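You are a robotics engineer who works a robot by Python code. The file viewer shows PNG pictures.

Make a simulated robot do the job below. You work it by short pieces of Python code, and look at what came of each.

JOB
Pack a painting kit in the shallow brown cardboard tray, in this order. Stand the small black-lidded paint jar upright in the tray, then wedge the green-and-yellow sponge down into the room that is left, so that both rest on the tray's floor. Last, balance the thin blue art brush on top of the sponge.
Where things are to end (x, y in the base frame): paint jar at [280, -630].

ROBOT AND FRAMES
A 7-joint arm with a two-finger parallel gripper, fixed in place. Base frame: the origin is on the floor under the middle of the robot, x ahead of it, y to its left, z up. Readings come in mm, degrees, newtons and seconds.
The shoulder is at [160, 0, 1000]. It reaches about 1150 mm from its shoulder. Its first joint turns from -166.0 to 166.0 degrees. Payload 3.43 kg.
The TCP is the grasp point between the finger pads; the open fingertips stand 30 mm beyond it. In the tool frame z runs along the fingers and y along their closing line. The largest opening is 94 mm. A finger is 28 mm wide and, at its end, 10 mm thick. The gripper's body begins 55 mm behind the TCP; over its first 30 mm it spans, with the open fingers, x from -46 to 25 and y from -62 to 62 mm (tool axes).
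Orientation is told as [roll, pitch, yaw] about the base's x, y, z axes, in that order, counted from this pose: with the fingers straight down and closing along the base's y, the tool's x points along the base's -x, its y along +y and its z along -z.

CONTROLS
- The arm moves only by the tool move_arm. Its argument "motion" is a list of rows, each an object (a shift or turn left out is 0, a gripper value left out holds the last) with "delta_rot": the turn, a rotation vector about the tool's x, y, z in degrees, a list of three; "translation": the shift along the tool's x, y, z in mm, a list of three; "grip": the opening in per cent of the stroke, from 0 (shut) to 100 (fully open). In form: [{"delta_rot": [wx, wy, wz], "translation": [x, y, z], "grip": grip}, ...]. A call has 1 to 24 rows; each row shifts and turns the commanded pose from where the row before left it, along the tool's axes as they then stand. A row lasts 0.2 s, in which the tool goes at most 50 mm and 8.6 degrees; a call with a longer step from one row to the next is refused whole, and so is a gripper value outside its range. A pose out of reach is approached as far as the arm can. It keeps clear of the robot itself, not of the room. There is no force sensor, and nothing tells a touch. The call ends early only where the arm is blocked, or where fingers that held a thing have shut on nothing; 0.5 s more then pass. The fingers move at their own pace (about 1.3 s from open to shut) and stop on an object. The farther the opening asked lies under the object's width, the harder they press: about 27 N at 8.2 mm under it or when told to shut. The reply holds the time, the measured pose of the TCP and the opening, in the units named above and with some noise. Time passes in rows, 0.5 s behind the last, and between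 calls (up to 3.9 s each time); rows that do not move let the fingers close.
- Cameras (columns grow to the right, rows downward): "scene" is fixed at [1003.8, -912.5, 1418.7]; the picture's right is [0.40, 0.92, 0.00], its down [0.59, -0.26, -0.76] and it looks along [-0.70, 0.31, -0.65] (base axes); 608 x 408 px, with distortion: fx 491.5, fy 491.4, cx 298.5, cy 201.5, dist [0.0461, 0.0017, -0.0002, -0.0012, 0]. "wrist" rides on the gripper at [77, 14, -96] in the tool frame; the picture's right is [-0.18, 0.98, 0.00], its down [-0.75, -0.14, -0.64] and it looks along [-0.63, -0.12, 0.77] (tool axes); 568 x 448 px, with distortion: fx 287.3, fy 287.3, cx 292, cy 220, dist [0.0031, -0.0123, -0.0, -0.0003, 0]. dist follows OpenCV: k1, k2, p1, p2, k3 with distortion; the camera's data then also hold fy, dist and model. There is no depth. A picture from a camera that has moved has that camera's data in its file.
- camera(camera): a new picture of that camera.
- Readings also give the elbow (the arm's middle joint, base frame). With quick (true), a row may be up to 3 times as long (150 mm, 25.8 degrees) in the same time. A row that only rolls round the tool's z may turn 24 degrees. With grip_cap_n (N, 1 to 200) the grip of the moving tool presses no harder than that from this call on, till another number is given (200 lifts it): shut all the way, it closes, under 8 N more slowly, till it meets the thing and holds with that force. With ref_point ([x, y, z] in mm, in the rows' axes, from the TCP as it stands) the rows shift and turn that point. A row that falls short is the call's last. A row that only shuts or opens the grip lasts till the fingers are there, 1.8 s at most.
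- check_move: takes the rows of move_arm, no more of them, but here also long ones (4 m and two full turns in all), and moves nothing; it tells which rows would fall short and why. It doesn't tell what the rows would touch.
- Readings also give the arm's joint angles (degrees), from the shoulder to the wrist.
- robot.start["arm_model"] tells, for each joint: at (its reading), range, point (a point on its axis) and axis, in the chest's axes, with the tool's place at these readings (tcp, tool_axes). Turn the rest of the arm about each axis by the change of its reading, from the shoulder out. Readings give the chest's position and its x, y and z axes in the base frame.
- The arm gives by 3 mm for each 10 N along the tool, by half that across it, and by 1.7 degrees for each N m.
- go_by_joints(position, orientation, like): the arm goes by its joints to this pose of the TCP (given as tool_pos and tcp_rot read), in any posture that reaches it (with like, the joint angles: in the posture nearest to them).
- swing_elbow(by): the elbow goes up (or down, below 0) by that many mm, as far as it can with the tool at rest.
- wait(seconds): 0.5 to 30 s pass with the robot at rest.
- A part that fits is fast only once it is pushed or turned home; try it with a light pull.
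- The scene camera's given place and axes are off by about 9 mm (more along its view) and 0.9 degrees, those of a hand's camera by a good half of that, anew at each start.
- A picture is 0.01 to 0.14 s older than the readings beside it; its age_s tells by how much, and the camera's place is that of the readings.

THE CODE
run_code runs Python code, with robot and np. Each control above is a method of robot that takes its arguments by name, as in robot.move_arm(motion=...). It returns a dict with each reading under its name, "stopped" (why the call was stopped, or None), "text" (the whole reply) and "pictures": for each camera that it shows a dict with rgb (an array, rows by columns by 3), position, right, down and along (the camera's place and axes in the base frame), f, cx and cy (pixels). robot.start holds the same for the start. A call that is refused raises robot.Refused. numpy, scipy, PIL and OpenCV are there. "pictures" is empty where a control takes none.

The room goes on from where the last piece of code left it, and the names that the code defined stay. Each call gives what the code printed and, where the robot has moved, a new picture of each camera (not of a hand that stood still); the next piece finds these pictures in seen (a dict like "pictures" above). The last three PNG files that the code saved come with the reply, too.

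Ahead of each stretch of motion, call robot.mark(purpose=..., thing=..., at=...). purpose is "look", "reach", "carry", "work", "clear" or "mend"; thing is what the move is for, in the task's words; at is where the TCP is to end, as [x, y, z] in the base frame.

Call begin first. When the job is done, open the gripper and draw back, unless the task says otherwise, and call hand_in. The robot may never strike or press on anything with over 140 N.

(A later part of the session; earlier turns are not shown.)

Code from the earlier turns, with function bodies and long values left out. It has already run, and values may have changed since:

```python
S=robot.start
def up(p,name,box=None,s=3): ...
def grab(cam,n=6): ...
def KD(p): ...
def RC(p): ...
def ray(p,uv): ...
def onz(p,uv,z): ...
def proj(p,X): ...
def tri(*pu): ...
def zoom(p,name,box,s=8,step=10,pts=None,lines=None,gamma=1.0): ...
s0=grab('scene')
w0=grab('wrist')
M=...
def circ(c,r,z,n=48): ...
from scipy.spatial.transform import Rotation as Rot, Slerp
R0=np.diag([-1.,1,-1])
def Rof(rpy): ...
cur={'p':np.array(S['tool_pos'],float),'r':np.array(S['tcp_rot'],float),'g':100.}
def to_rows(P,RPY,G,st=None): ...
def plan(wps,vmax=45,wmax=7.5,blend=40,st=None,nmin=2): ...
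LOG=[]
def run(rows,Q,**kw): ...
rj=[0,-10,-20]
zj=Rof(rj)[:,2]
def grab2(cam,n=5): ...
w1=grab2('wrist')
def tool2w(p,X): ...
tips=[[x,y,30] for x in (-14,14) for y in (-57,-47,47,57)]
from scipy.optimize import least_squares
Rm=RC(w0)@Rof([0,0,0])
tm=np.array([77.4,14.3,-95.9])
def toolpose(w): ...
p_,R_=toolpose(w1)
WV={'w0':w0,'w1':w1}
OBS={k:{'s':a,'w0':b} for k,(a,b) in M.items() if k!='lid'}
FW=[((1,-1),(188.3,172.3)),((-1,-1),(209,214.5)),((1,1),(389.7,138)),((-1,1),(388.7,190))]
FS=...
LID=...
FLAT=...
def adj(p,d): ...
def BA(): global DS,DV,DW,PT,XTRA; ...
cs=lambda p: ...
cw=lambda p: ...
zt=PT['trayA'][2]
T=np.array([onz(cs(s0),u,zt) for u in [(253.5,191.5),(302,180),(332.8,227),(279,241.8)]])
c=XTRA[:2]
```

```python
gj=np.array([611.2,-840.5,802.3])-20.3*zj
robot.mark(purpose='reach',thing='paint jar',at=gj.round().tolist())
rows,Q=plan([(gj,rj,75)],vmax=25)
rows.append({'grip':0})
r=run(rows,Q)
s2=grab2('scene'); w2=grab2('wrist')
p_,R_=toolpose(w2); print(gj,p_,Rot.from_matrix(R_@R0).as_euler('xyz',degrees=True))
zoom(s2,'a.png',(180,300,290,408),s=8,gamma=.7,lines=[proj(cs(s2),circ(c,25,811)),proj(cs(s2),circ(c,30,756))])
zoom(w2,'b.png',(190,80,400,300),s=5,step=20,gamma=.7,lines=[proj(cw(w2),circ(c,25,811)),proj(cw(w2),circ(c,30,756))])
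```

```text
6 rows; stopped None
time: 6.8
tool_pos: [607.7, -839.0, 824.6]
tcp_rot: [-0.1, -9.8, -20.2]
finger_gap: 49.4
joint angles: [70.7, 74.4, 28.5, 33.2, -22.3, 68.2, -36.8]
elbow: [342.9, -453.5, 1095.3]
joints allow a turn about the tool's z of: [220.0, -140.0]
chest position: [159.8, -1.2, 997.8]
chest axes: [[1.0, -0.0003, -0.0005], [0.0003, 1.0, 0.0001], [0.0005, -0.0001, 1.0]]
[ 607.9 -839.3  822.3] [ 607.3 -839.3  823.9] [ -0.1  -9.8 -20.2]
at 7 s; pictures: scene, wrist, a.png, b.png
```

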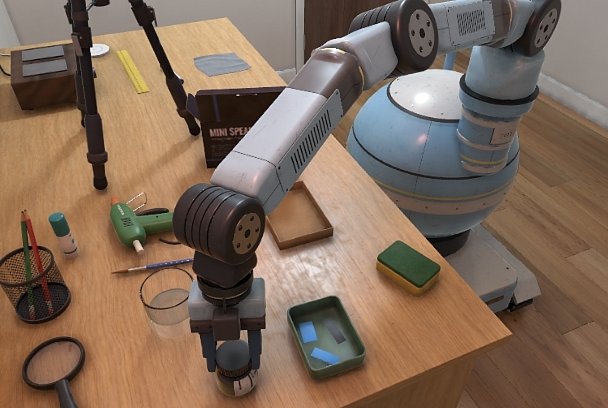

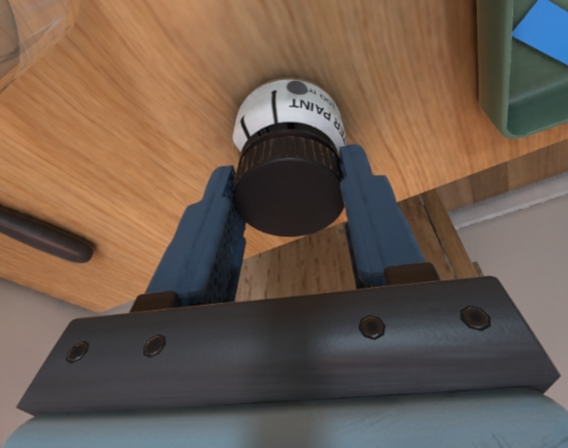

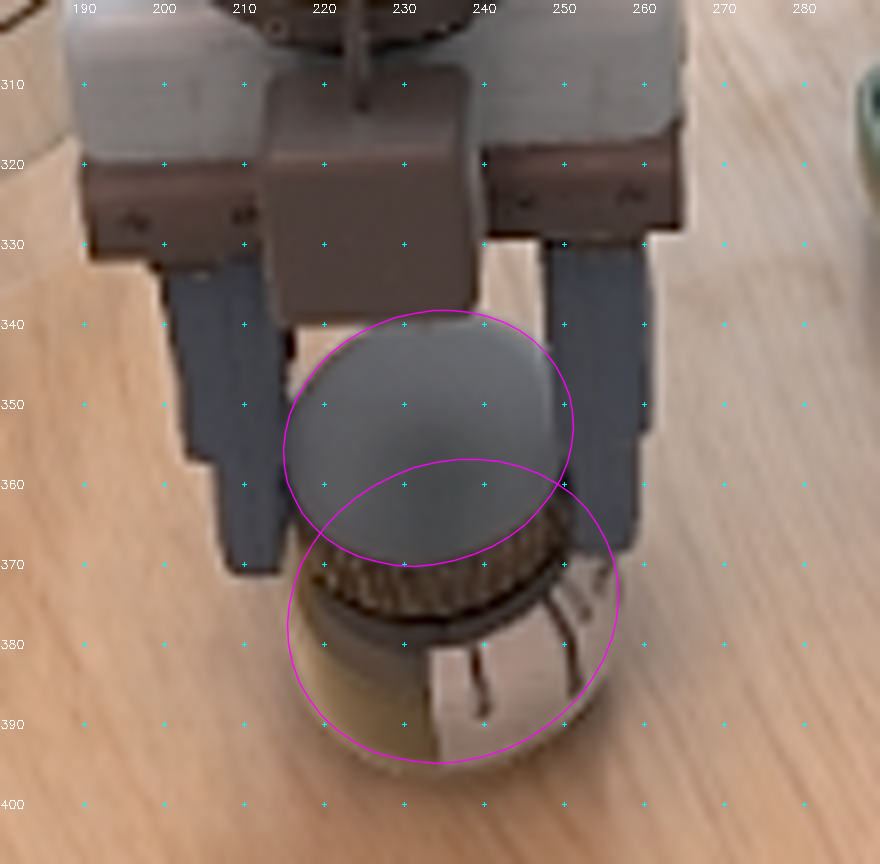

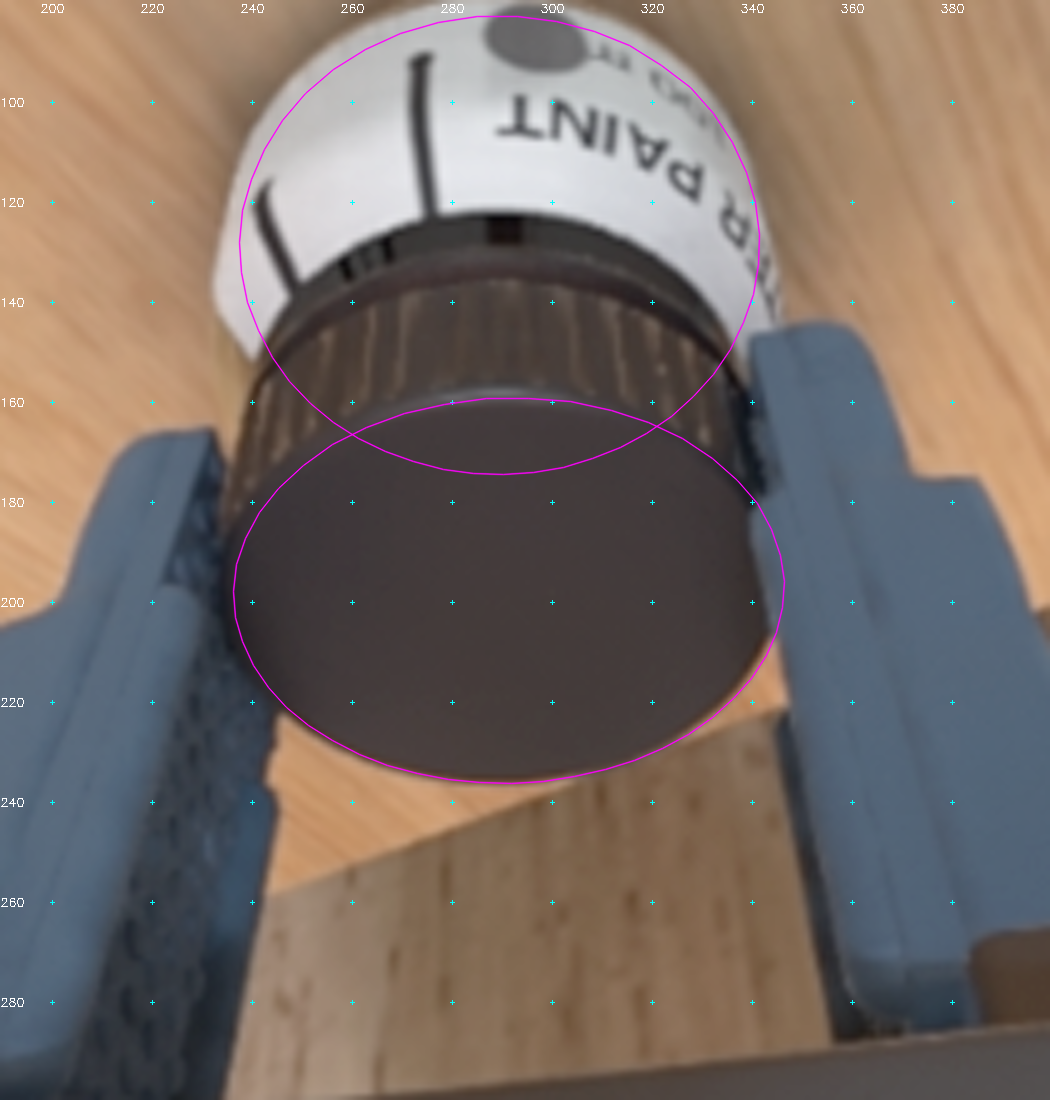

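```python
pg,Rg=toolpose(w2)
jar_t=Rg.T@(np.array([611.0,-840.4,749.5])-pg)   # jar base in tool frame
rp=[0,-10,35]
pj=np.array([276,-628.5,751.5])-Rof(rp)@jar_t
print(jar_t,pj)
robot.mark(purpose='carry',thing='paint jar',at=pj.round().tolist())
rows,Q=plan([(cur['p']+[0,0,85],rj,0),(pj+[0,0,85],rp,0),(pj+[0,0,30],rp,0)],vmax=40,blend=50)
print(robot.check_move(motion=rows)['text'])
r=run(rows,Q)
s3=grab2('scene'); w3=grab2('wrist')
p_,R_=toolpose(w3); print(cur,p_,Rot.from_matrix(R_@R0).as_euler('xyz',degrees=True))
jb=p_+R_@jar_t;print(jb)
Tl=np.r_[T,T[:1]]
def dense(L,n=12): return np.concatenate([np.linspace(L[i],L[i+1],n) for i in range(len(L)-1)])
zoom(s3,'a.png',(230,130,350,260),s=8,gamma=.7,lines=[proj(cs(s3),circ(jb,25,jb[2]+61.5)),proj(cs(s3),circ(jb,30,jb[2]+6))])
zoom(w3,'b.png',(130,0,500,300),s=4,step=20,gamma=.8,lines=[proj(cw(w3),circ(jb,25,jb[2]+61.5)),proj(cw(w3),circ(jb,30,jb[2]+6)),proj(cw(w3),circ(jb,30.5,770)),proj(cw(w3),dense(Tl))])
```

```text
[ 8.8  0.3 74. ] [ 272.8 -631.2  825.9]
every row is in reach
16 rows; stopped stopped in row 6: the held thing left the tool; the commanded pose is now the measured one
time: 8.3
tool_pos: [542.8, -799.3, 911.1]
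tcp_rot: [0.1, -10.1, -9.7]
finger_gap: 0.0
joint angles: [80.8, 60.4, 34.5, 55.2, -23.6, 64.8, -44.7]
elbow: [258.5, -441.2, 1215.7]
joints allow a turn about the tool's z of: [240.0, -140.0]
chest position: [159.8, -1.2, 997.8]
chest axes: [[1.0, -0.0002, -0.0004], [0.0002, 1.0, 0.0001], [0.0004, -0.0001, 1.0]]
stopped in row 6: the held thing left the tool; the commanded pose is now the measured one
{'p': array([ 272.8, -631.2,  855.9]), 'r': array([  0., -10.,  35.]), 'g': 0.0} [ 542.3 -800.4  911.4] [  0.  -10.   -9.7]
[ 546.5 -800.8  837. ]
Traceback (most recent call last):
  File "code13", line 17, in <module>
    zoom(w3,'b.png',(130,0,500,300),s=4,step=20,gamma=.8,lines=[proj(cw(w3),circ(jb,25,jb[2]+61.5)),proj(cw(w3),circ(jb,30,jb[2]+6)),proj(cw(w3),circ(jb,30.5,770)),proj(cw(w3),dense(Tl))])
    ~~~~^^^^^^^^^^^^^^^^^^^^^^^^^^^^^^^^^^^^^^^^^^^^^^^^^^^^^^^^^^^^^^^^^^^^^^^^^^^^^^^^^^^^^^^^^^^^^^^^^^^^^^^^^^^^^^^^^^^^^^^^^^^^^^^^^^^^^^^^^^^^^^^^^^^^^^^^^^^^^^^^^^^^^^^^^^^^^^^^^^^^
  File "code2", line 42, in zoom
    cv2.polylines(c,[np.array([f(u) for u in L],np.int32)],False,(255,0,255),1,cv2.LINE_AA)
                     ~~~~~~~~^^^^^^^^^^^^^^^^^^^^^^^^^^^^
OverflowError: Python integer 433104096416 out of bounds for int32
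at 8 s; pictures: scene, wrist, a.png
```

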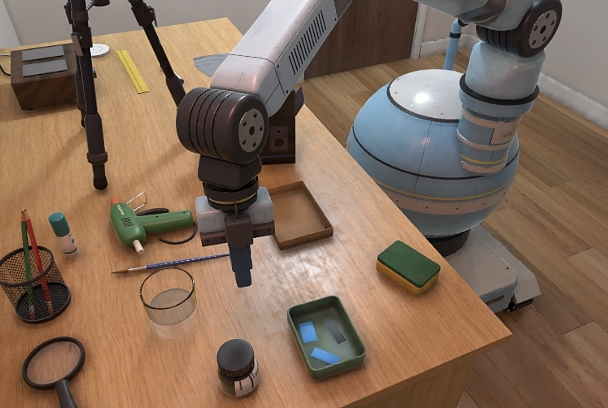

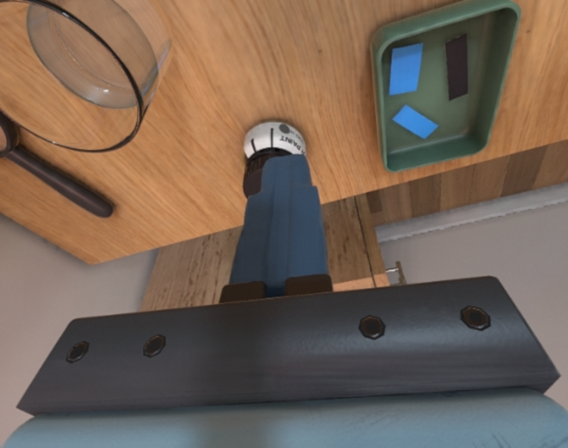

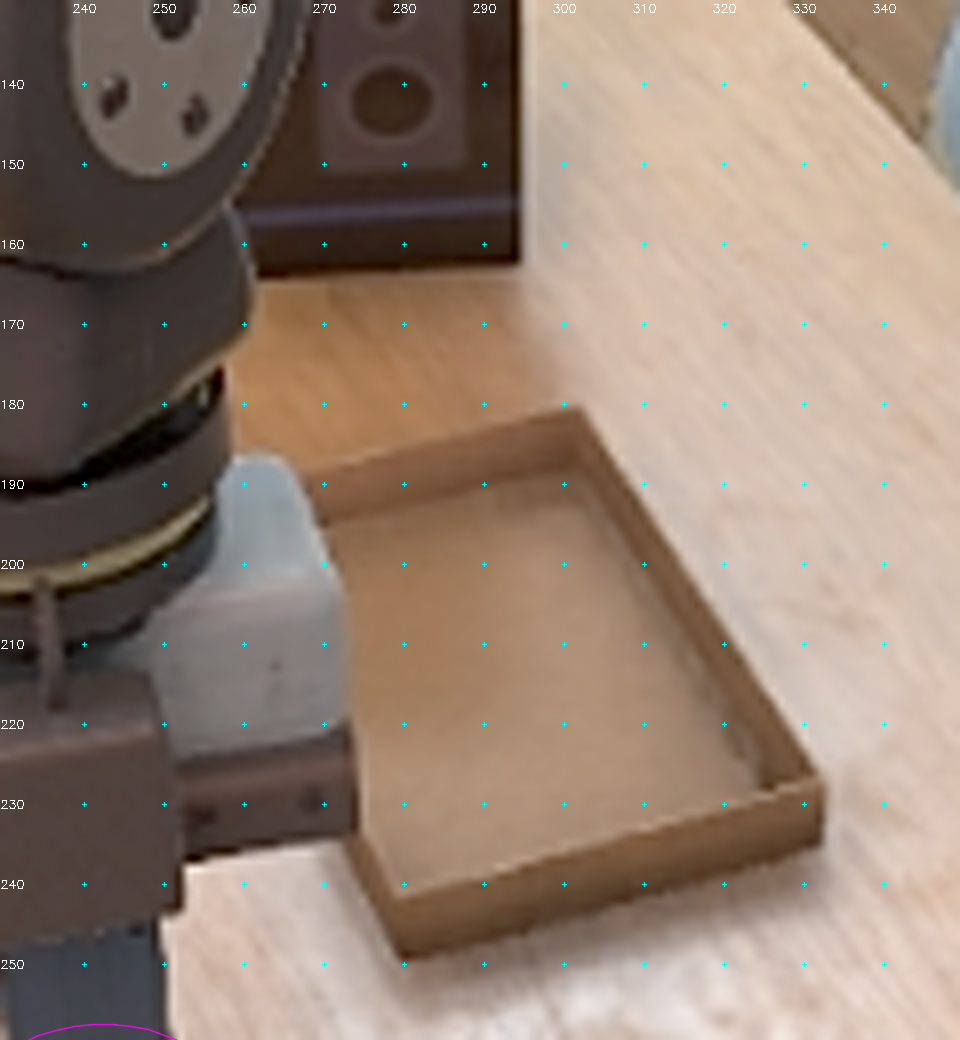

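```python
print(rows[:7])
p_,R_=toolpose(w3)
cur['p']=p_.copy();cur['r']=Rot.from_matrix(R_@R0).as_euler('xyz',degrees=True);cur['g']=0.
_proj=proj
def proj(p,X): return np.clip(_proj(p,X),-5000,5000)
zoom(s3,'a.png',(200,325,275,408),s=12,gamma=.6,lines=[proj(cs(s3),circ(c,25,811)),proj(cs(s3),circ(c,30,756))])
zoom(w3,'b.png',(215,110,345,305),s=7,gamma=.6,lines=[proj(cw(w3),circ(c,25,811)),proj(cw(w3),circ(c,30,756))])
zoom(w2,'c.png',(205,70,375,250),s=8,gamma=.45)
```

```text
[{'translation': [-1.315, 0.0, -7.458], 'delta_rot': [0.0, 0.0, 0.0], 'grip': 0.0}, {'translation': [-3.945, 0.0, -22.374], 'delta_rot': [0.0, 0.0, 0.0], 'grip': 0.0}, {'translation': [-0.46, 1.262, -37.251], 'delta_rot': [-0.1488, 0.0, -0.8439], 'grip': 0.0}, {'translation': [27.761, 7.054, -22.758], 'delta_rot': [-0.7766, -0.0, -4.4045], 'grip': 0.0}, {'translation': [35.409, 11.171, -7.311], 'delta_rot': [-0.9159, 0.0, -5.1942], 'grip': 0.0}, {'translation': [34.402, 14.459, -6.42], 'delta_rot': [-0.9167, -0.0, -5.1991], 'grip': 0.0}, {'translation': [32.946, 17.618, -6.163], 'delta_rot': [-0.9167, 0.0, -5.1991], 'grip': 0.0}]
at 8 s; pictures: a.png, b.png, c.png
```

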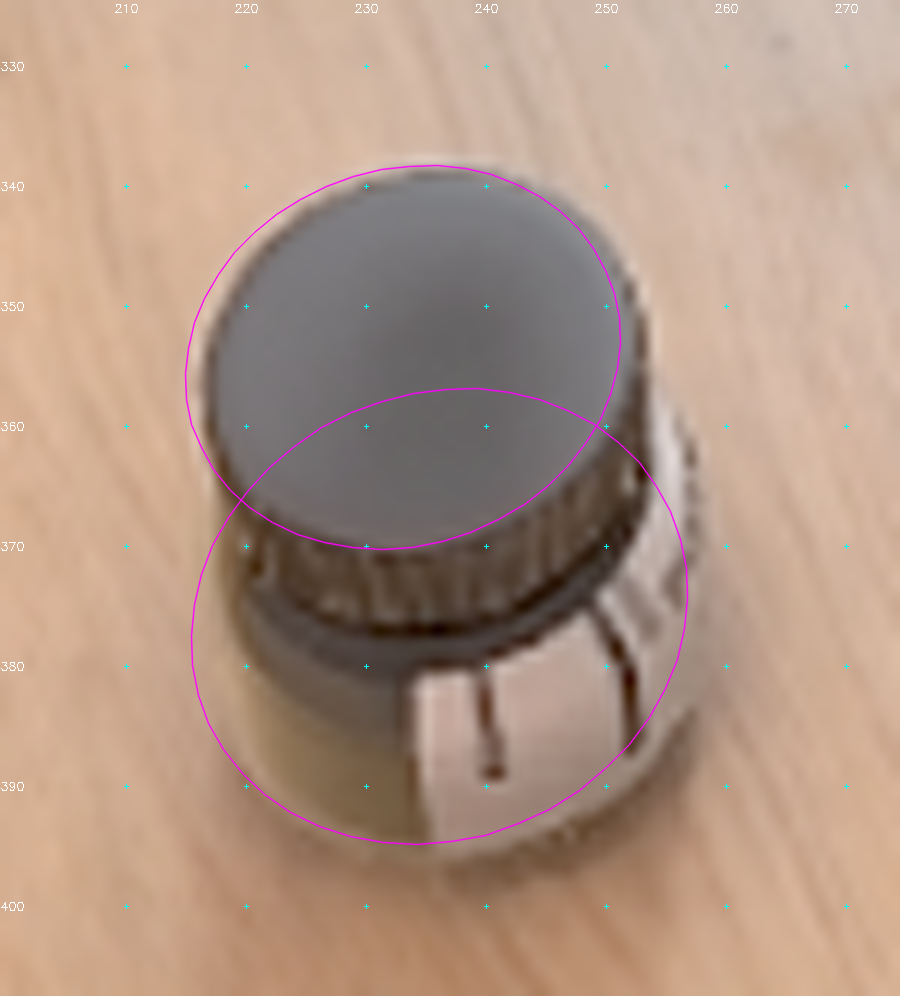

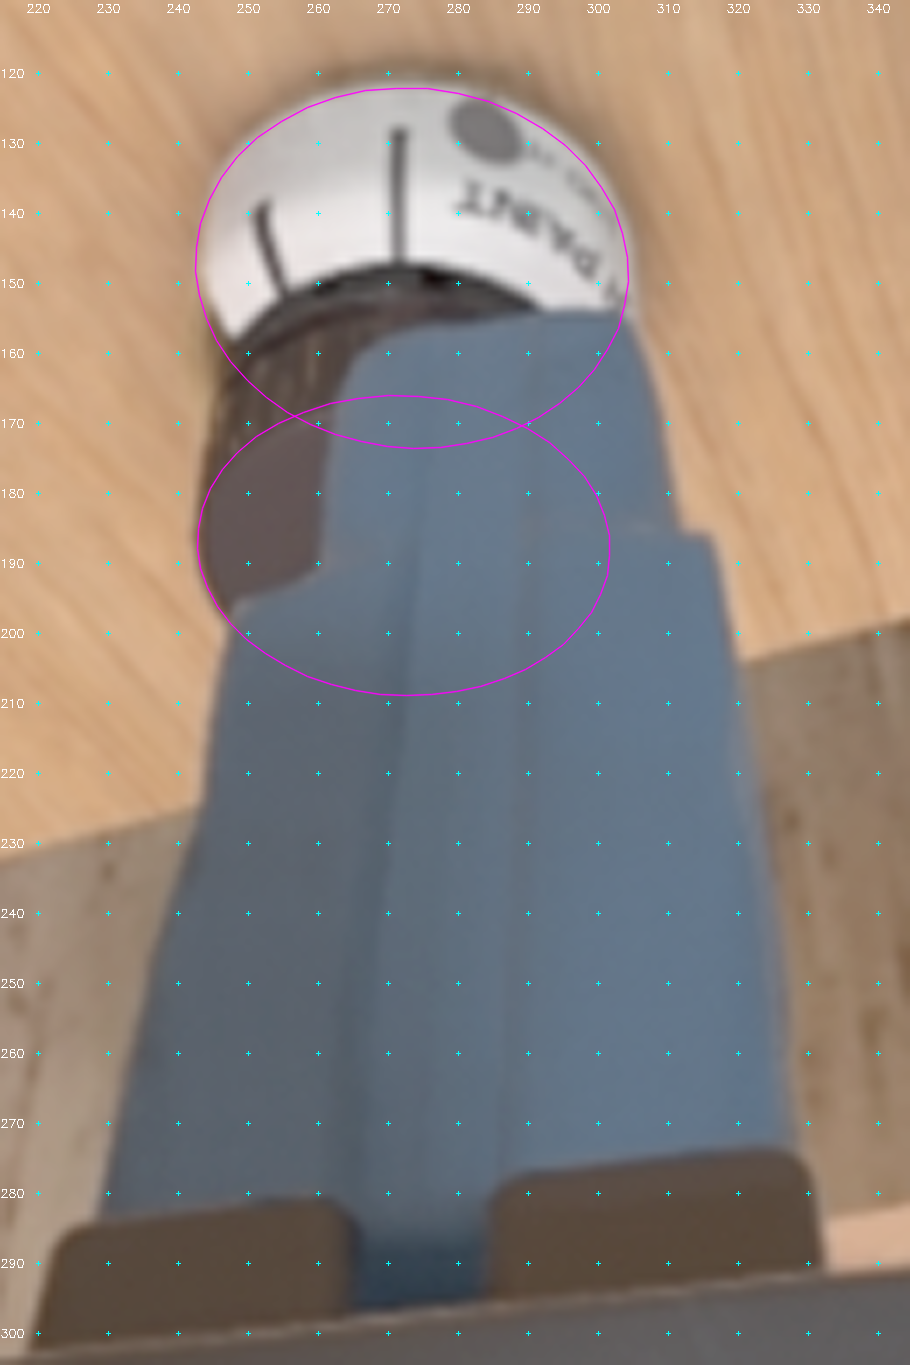

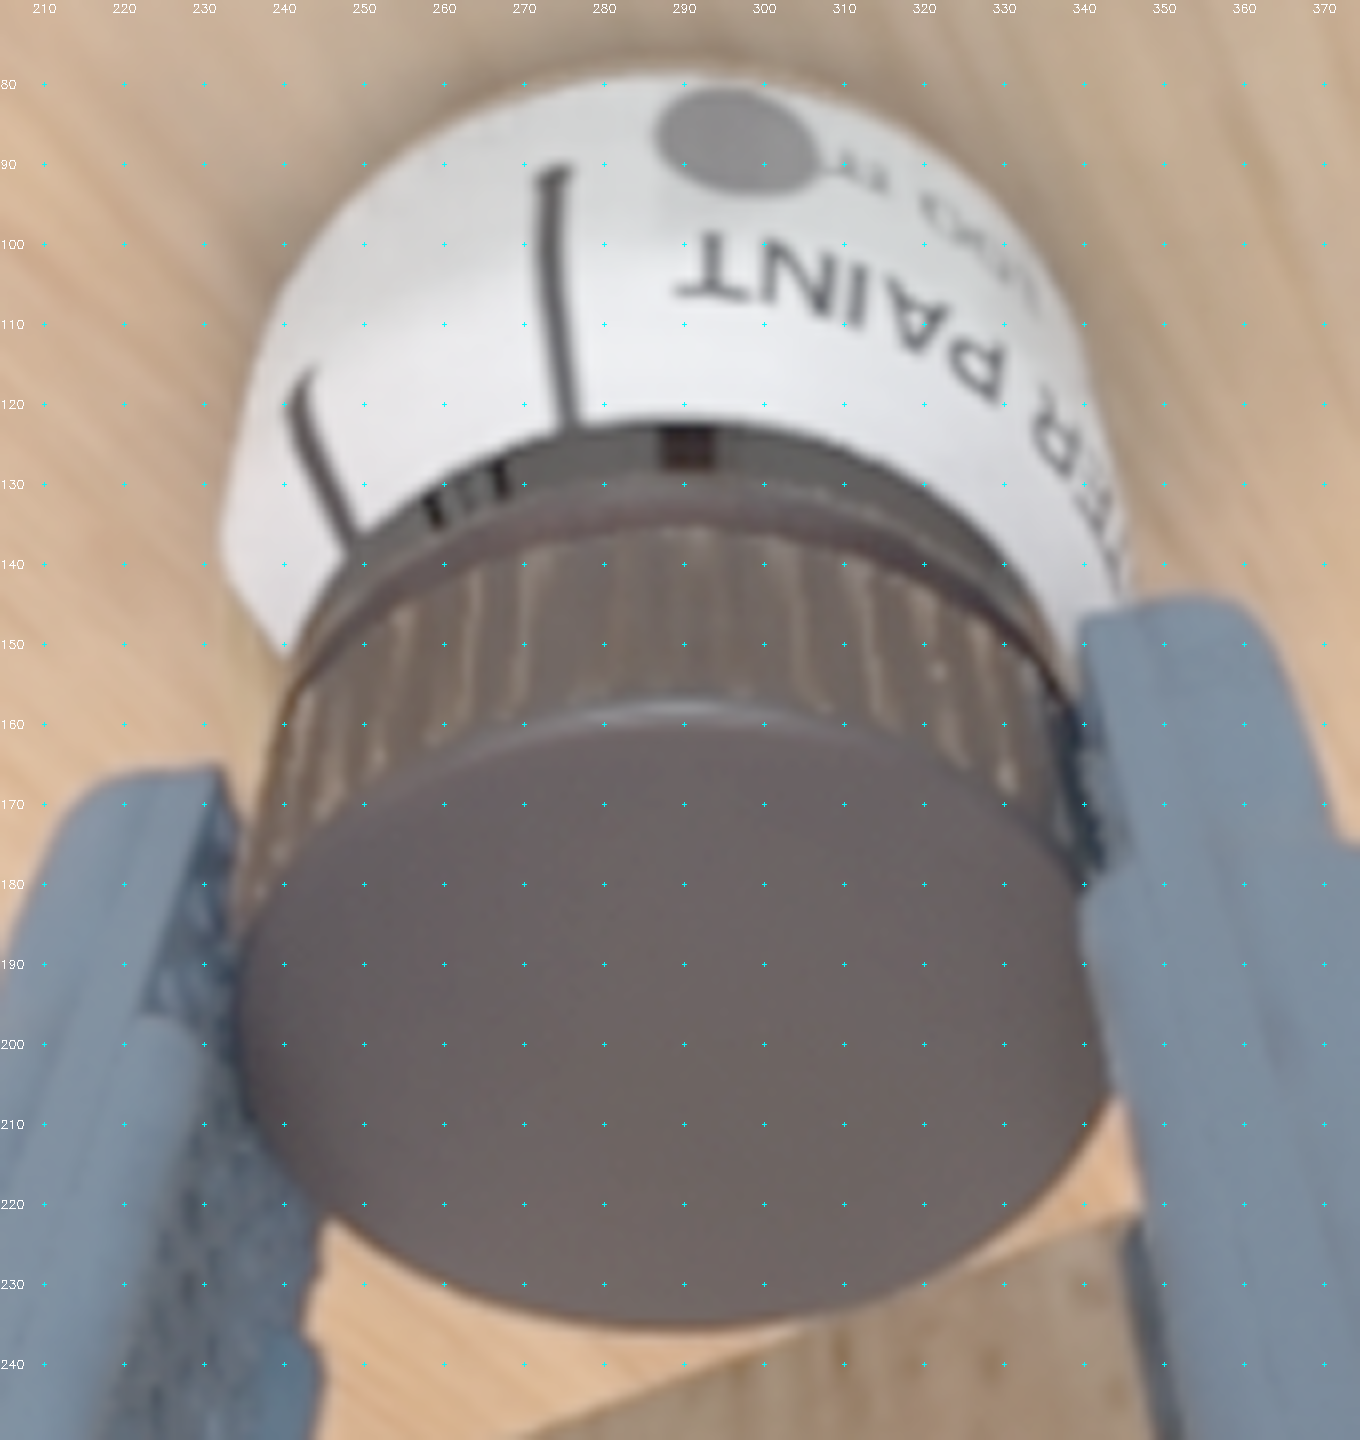

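```python
def run(rows,Q,**kw):
    assert len(rows)<=24,len(rows)
    r=robot.move_arm(motion=rows,**kw)
    cur['p']=Q[-1,:3].copy();cur['r']=Q[-1,3:6].copy();cur['g']=[x['grip'] for x in rows if 'grip' in x][-1]
    if r['stopped']: cur['p']=np.array(r['tool_pos']);cur['r']=np.array(r['tcp_rot'])
    LOG.append(r); print(len(rows),'rows; stopped',r['stopped']); print('\n'.join(l for l in r['text'].split('\n') if 'chest' not in l)); return r
def snap():
    s=grab2('scene'); w=grab2('wrist'); p_,R_=toolpose(w)
    print('cmd',cur['p'],cur['r'],'now',p_,Rot.from_matrix(R_@R0).as_euler('xyz',degrees=True)); return s,w
c2=np.array([612.2,-838.6])
rj=[0,-10,-15]; zj=Rof(rj)[:,2]
gj=np.r_[c2,767.0]-22.4*zj
robot.mark(purpose='mend',thing='paint jar',at=gj.round().tolist())
rows,Q=plan([(gj-95*zj,rj,92),(gj,rj,92)],vmax=18,blend=30)
for x in rows: x['grip']=92
print(Q[:,:3])
rows.append({'grip':0})
print(robot.check_move(motion=rows)['text'])
r=run(rows,Q)
s4,w4=snap()
zoom(s4,'a.png',(180,300,290,408),s=8,gamma=.7,lines=[proj(cs(s4),circ(c2,25,811)),proj(cs(s4),circ(c2,30,756))])
zoom(w4,'b.png',(170,80,420,320),s=5,step=20,gamma=.7,lines=[proj(cw(w4),circ(c2,25,811)),proj(cw(w4),circ(c2,30,756))])
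```

```text
[[ 544.8 -802.1  910. ]
 [ 552.5 -807.1  905.6]
 [ 565.2 -815.4  898.3]
 [ 577.6 -823.5  890.2]
 [ 588.  -829.9  878.6]
 [ 595.  -833.7  863.7]
 [ 598.5 -834.9  847.3]
 [ 601.4 -835.7  830.7]
 [ 604.2 -836.5  814. ]
 [ 606.6 -837.1  800.2]
 [ 608.  -837.5  791.8]
 [ 608.4 -837.6  789.1]]
every row is in reach
13 rows; stopped None
time: 12.3
tool_pos: [610.2, -837.1, 788.0]
tcp_rot: [0.1, -9.8, -15.1]
finger_gap: 58.4
joint angles: [71.1, 76.9, 30.1, 33.1, -23.5, 66.9, -41.9]
elbow: [339.6, -457.4, 1075.8]
joints allow a turn about the tool's z of: [230.0, -130.0]
cmd [ 608.4 -837.6  789.1] [  0. -10. -15.] now [ 609.5 -836.3  788.1] [  0.   -9.8 -14.9]
at 12 s; pictures: scene, wrist, a.png, b.png
```

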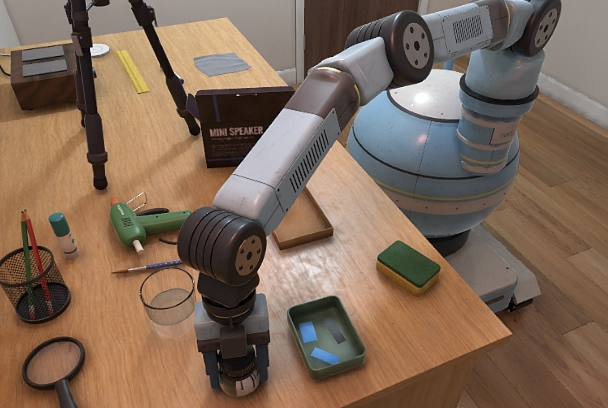

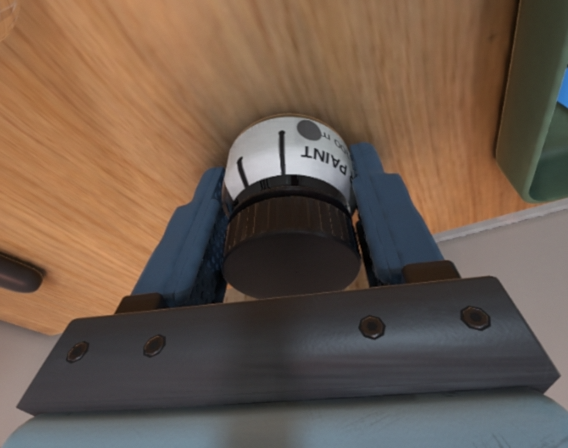

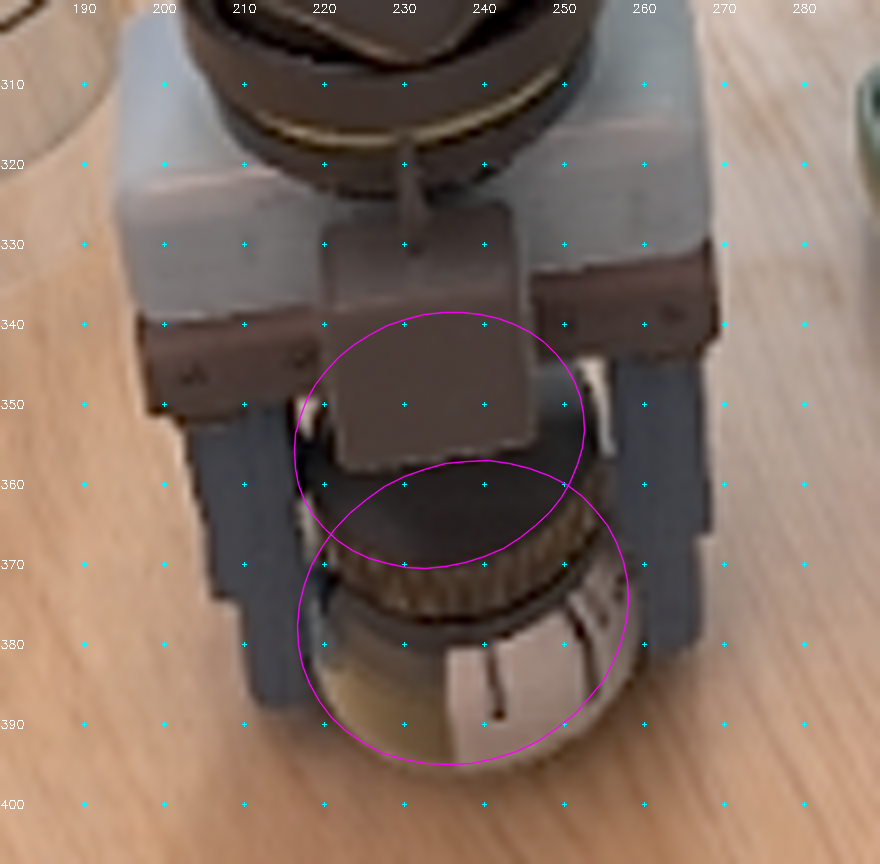

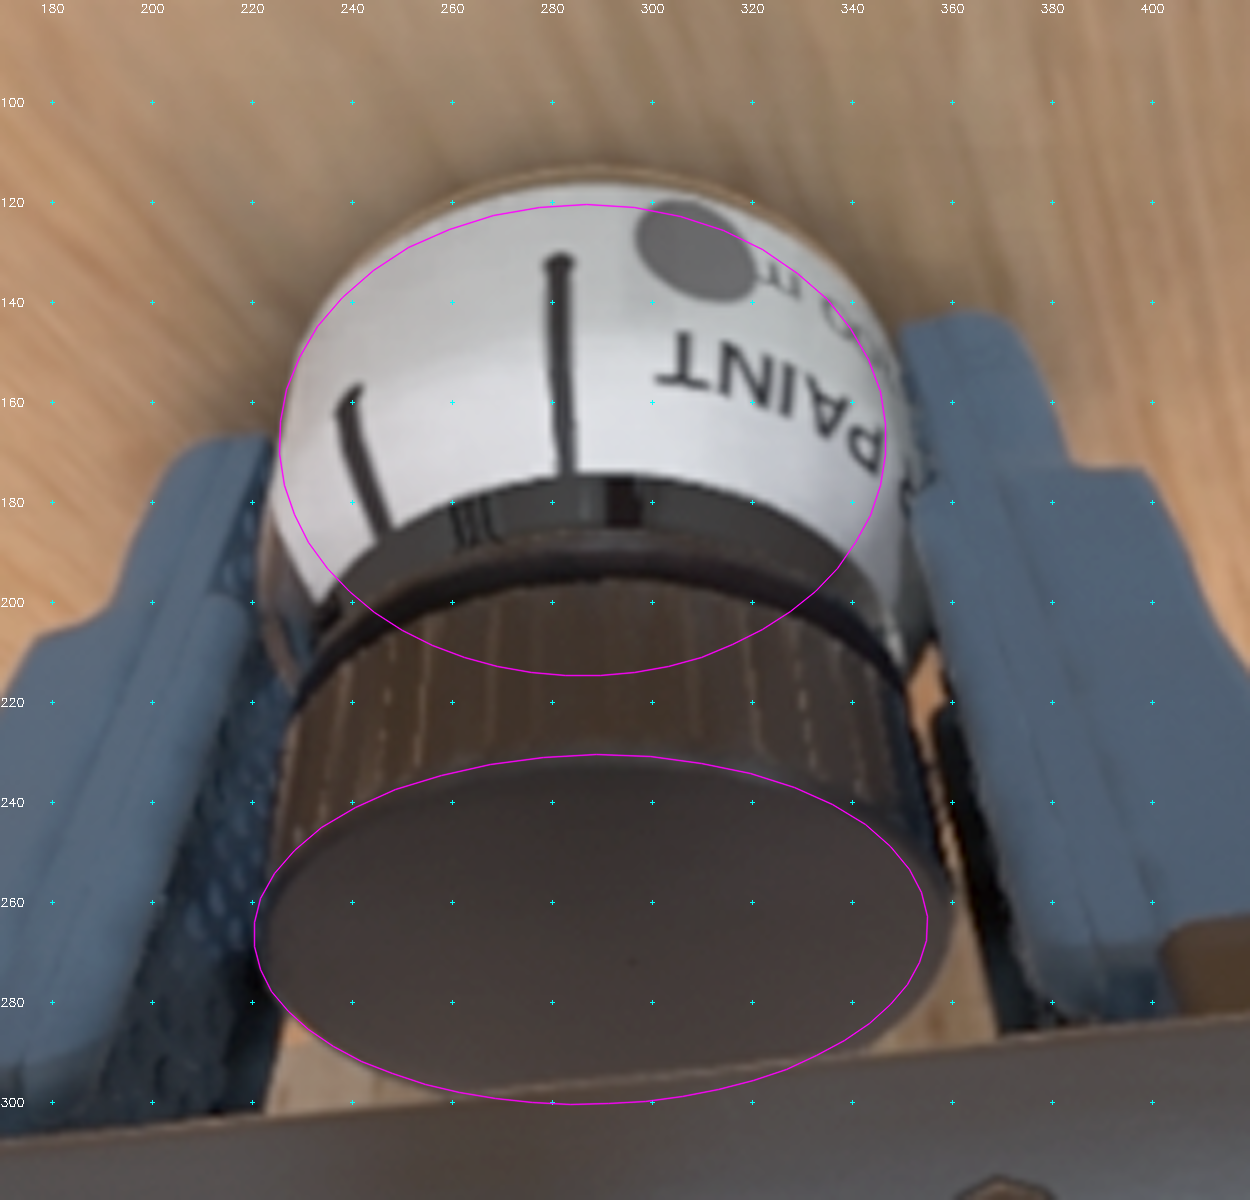

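```python
pg,Rg=toolpose(w4)
jar_t=Rg.T@(np.array([612.7,-837.1,749.5])-pg)
rp=[0,-10,20]
pj=np.array([276,-627.3,751.5])-Rof(rp)@jar_t
print(jar_t,pj)
cur['p']=cur['p']+[1,1,-1]
robot.mark(purpose='carry',thing='paint jar',at=pj.round().tolist())
rows,Q=plan([(cur['p']+[0,0,20],rj,0)],vmax=10)
r=run(rows,Q)
s5,w5=snap()
zoom(s5,'a.png',(180,300,290,408),s=8,gamma=.7,lines=[proj(cs(s4),circ(c2,25,811)),proj(cs(s4),circ(c2,30,756))])
zoom(w5,'b.png',(170,80,420,320),s=5,step=20,gamma=.7,lines=[proj(cw(w4),circ(c2,25,811)),proj(cw(w4),circ(c2,30,756))])
```

```text
[ 3.4  0.  38.6] [ 272.8 -628.5  790.1]
5 rows; stopped None
time: 13.7
tool_pos: [609.9, -837.6, 808.3]
tcp_rot: [0.2, -9.9, -15.1]
finger_gap: 58.4
joint angles: [71.1, 75.8, 30.1, 32.9, -23.2, 68.2, -42.0]
elbow: [339.6, -458.9, 1088.1]
joints allow a turn about the tool's z of: [220.0, -130.0]
cmd [ 609.4 -836.6  808.1] [  0. -10. -15.] now [ 609.4 -836.9  807.8] [  0.2  -9.9 -14.9]
at 14 s; pictures: scene, wrist, a.png, b.png
```

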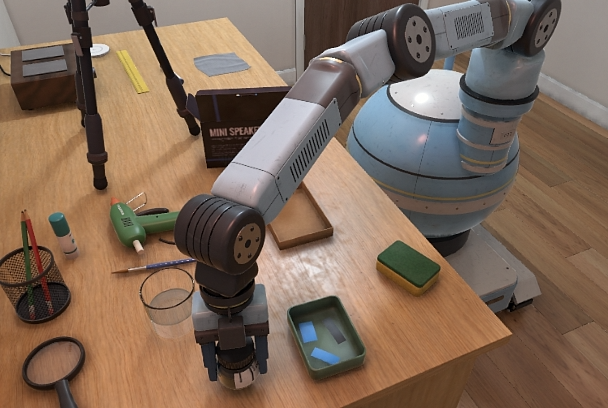

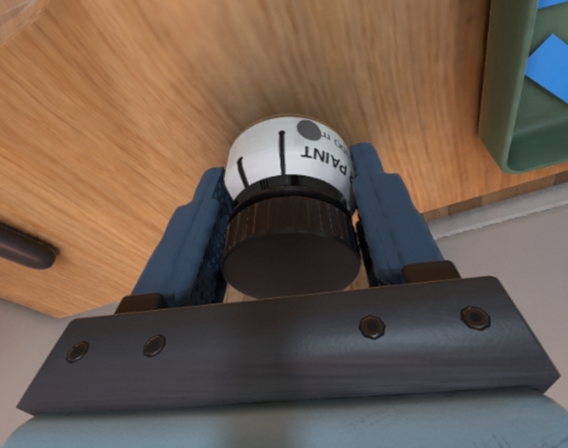

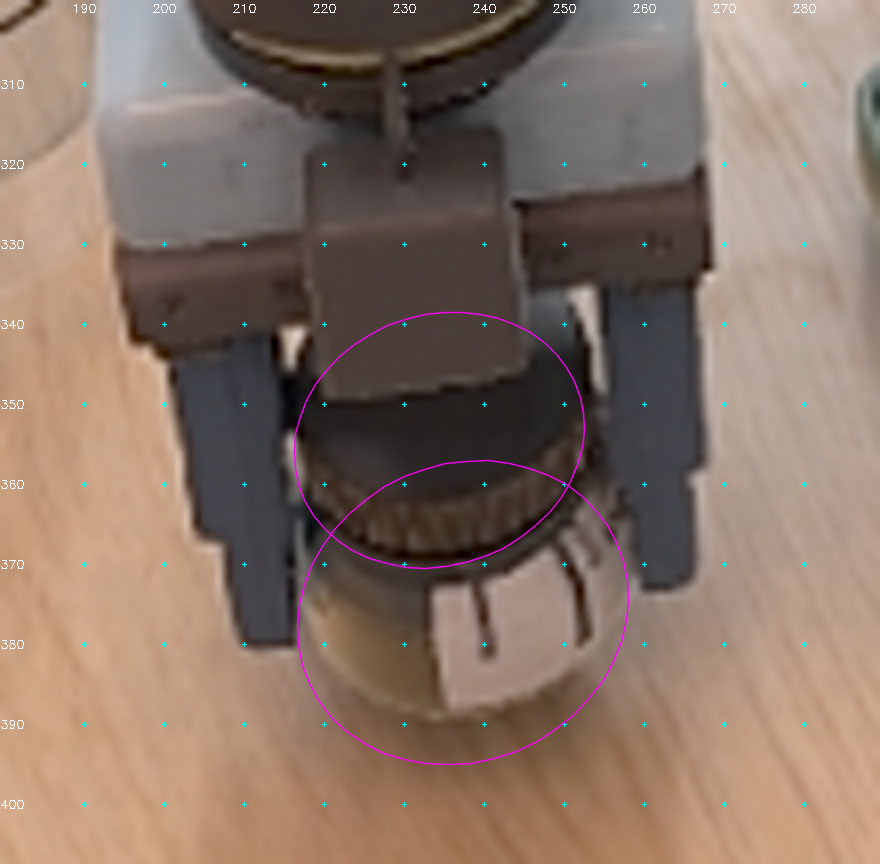

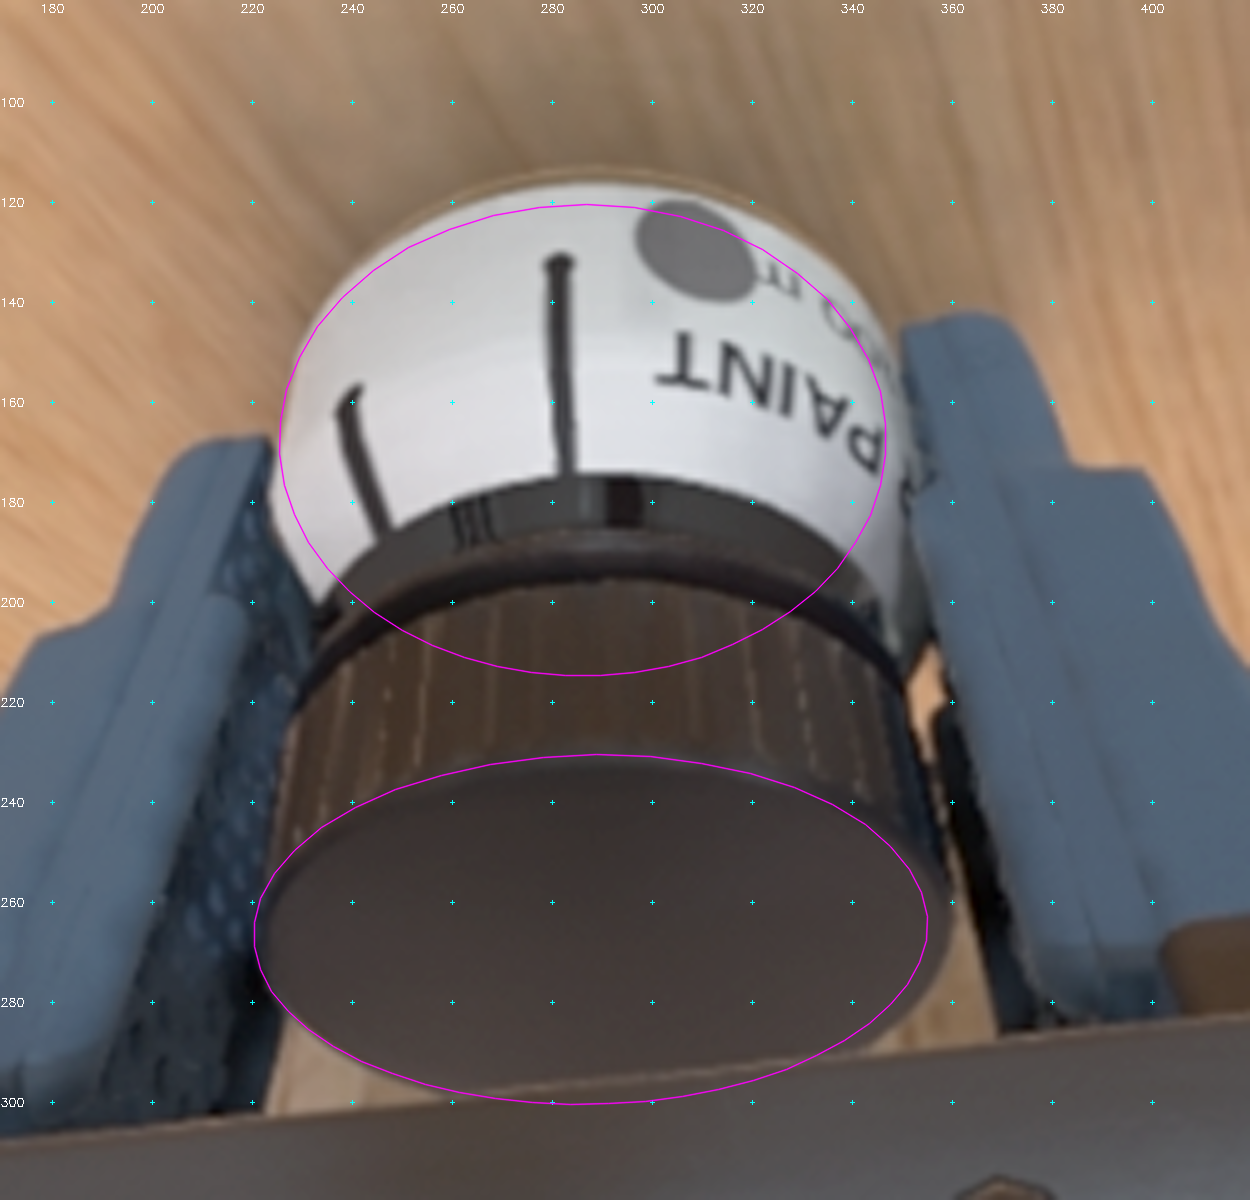

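```python
rows,Q=plan([(cur['p']+[0,0,40],rj,0),(pj+[0,0,58],rp,0),(pj+[0,0,30],rp,0)],vmax=32,blend=40)
print(robot.check_move(motion=rows)['text'])
r=run(rows,Q)
s6,w6=snap()
p_,R_=toolpose(w6);jb=p_+R_@jar_t;print(jb)
zoom(s6,'a.png',(230,130,350,260),s=8,gamma=.7,lines=[proj(cs(s6),circ(jb,25,jb[2]+61.5)),proj(cs(s6),circ(jb,30,jb[2]+6))])
zoom(w6,'b.png',(130,0,568,300),s=4,step=20,gamma=.8,lines=[proj(cw(w6),circ(jb,25,jb[2]+61.5)),proj(cw(w6),circ(jb,30.5,770)),proj(cw(w6),dense(Tl))])
```

```text
every row is in reach
17 rows; stopped None
time: 17.5
tool_pos: [273.5, -627.5, 820.4]
tcp_rot: [0.1, -10.3, 19.8]
finger_gap: 58.4
joint angles: [113.2, 47.9, 42.4, 104.4, -30.2, 42.7, -77.5]
elbow: [33.5, -368.4, 1311.5]
joints allow a turn about the tool's z of: [320.0, -120.0]
cmd [ 272.8 -628.5  820.1] [  0. -10.  20.] now [ 273.3 -628.1  819.9] [  0.  -10.2  19.8]
[ 276.5 -626.8  781.3]
at 18 s; pictures: scene, wrist, a.png, b.png
```

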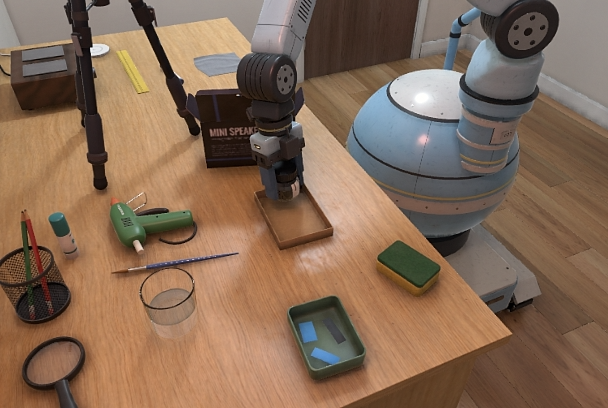

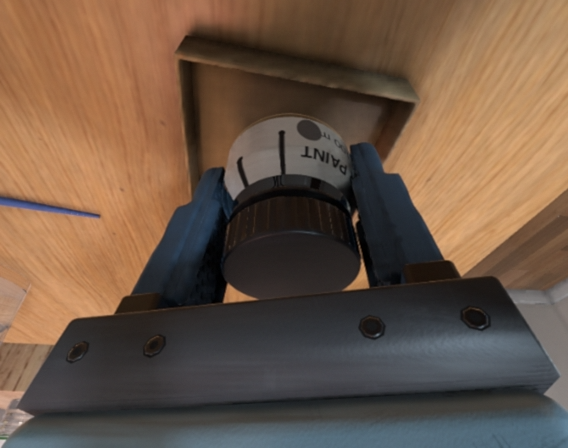

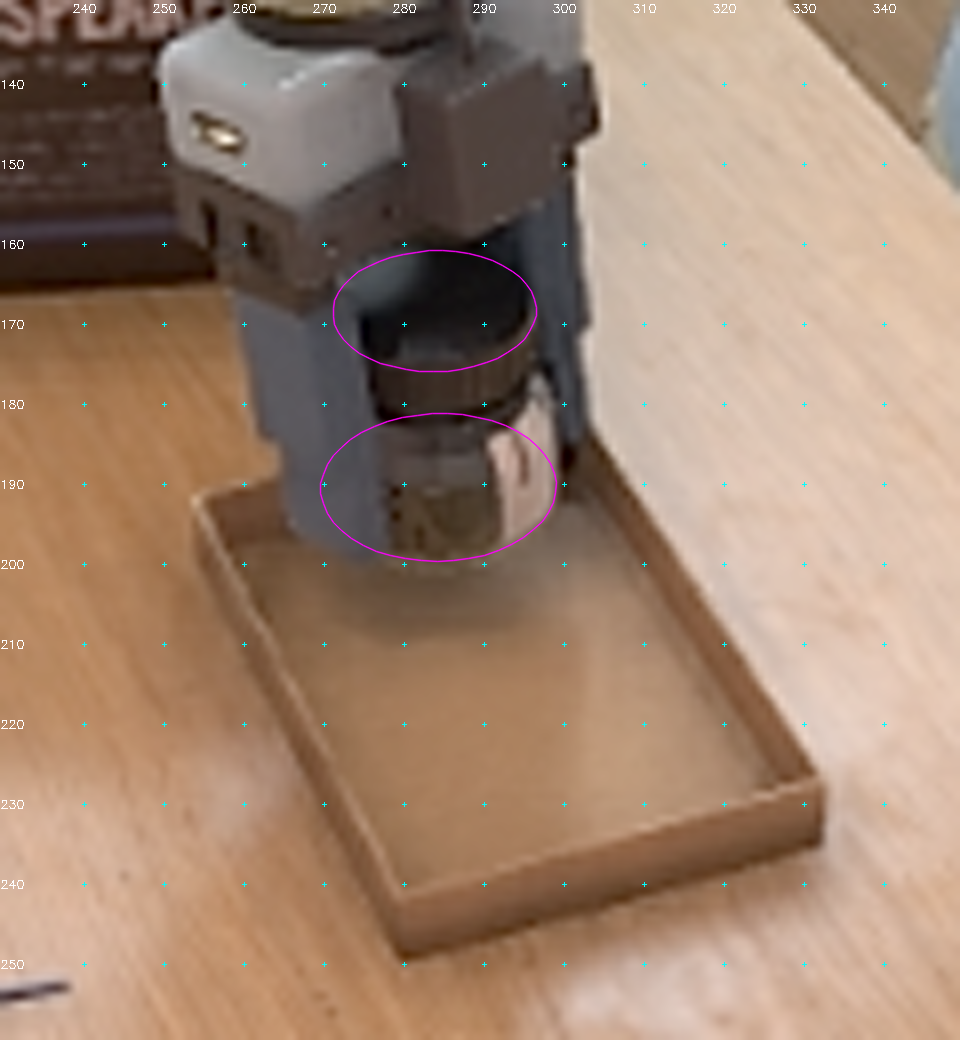

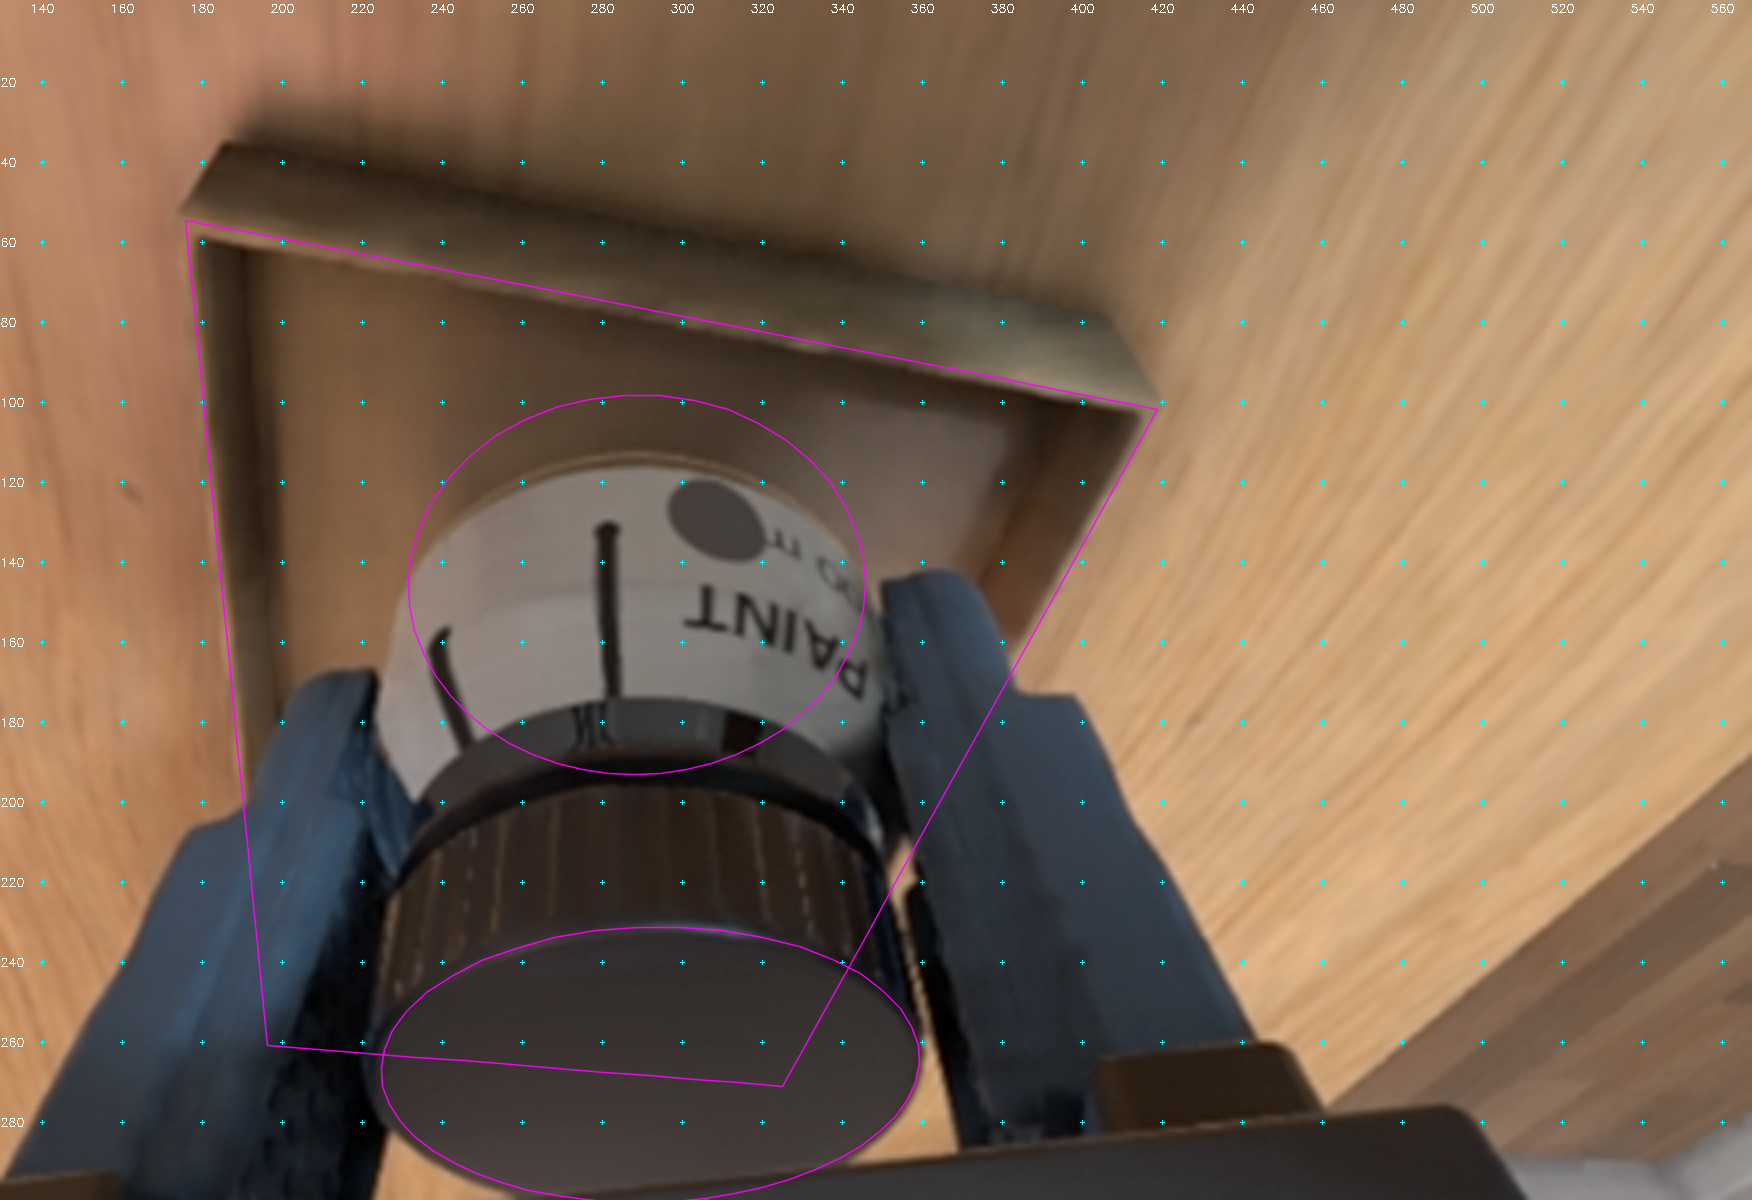

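```python
rows,Q=plan([(pj+[0,-0.7,-0.5],rp,0)],vmax=12)
r=run(rows,Q)
robot.mark(purpose='clear',thing='paint jar',at=(pj+[0,0,70]).round().tolist())
r=run([{'grip':72}],Q)
s7,w7=snap()
p_,R_=toolpose(w7);jb=p_+R_@jar_t;print(jb)
zoom(s7,'a.png',(230,130,350,260),s=8,gamma=.7,lines=[proj(cs(s7),circ(jb,25,jb[2]+61.5)),proj(cs(s7),dense(Tl))])
zoom(w7,'b.png',(130,0,568,320),s=4,step=20,gamma=.8,lines=[proj(cw(w7),circ(jb,25,jb[2]+61.5)),proj(cw(w7),dense(Tl))])
```

```text
6 rows; stopped None
time: 18.8
tool_pos: [272.4, -628.3, 792.5]
tcp_rot: [0.1, -10.2, 19.6]
finger_gap: 58.4
joint angles: [111.9, 50.0, 40.3, 104.3, -31.5, 40.4, -76.9]
elbow: [33.6, -384.5, 1295.5]
joints allow a turn about the tool's z of: [320.0, -120.0]
1 rows; stopped None
time: 19.6
tool_pos: [271.7, -627.3, 790.1]
tcp_rot: [0.2, -10.2, 20.0]
finger_gap: 67.5
joint angles: [111.8, 50.2, 40.3, 104.2, -31.7, 40.5, -77.2]
elbow: [33.2, -384.2, 1291.9]
joints allow a turn about the tool's z of: [320.0, -120.0]
cmd [ 272.8 -629.2  789.6] [  0. -10.  20.] now [ 273.2 -628.9  790.4] [  0.2 -10.2  20.1]
[ 276.4 -627.6  751.9]
at 20 s; pictures: scene, wrist, a.png, b.png
```

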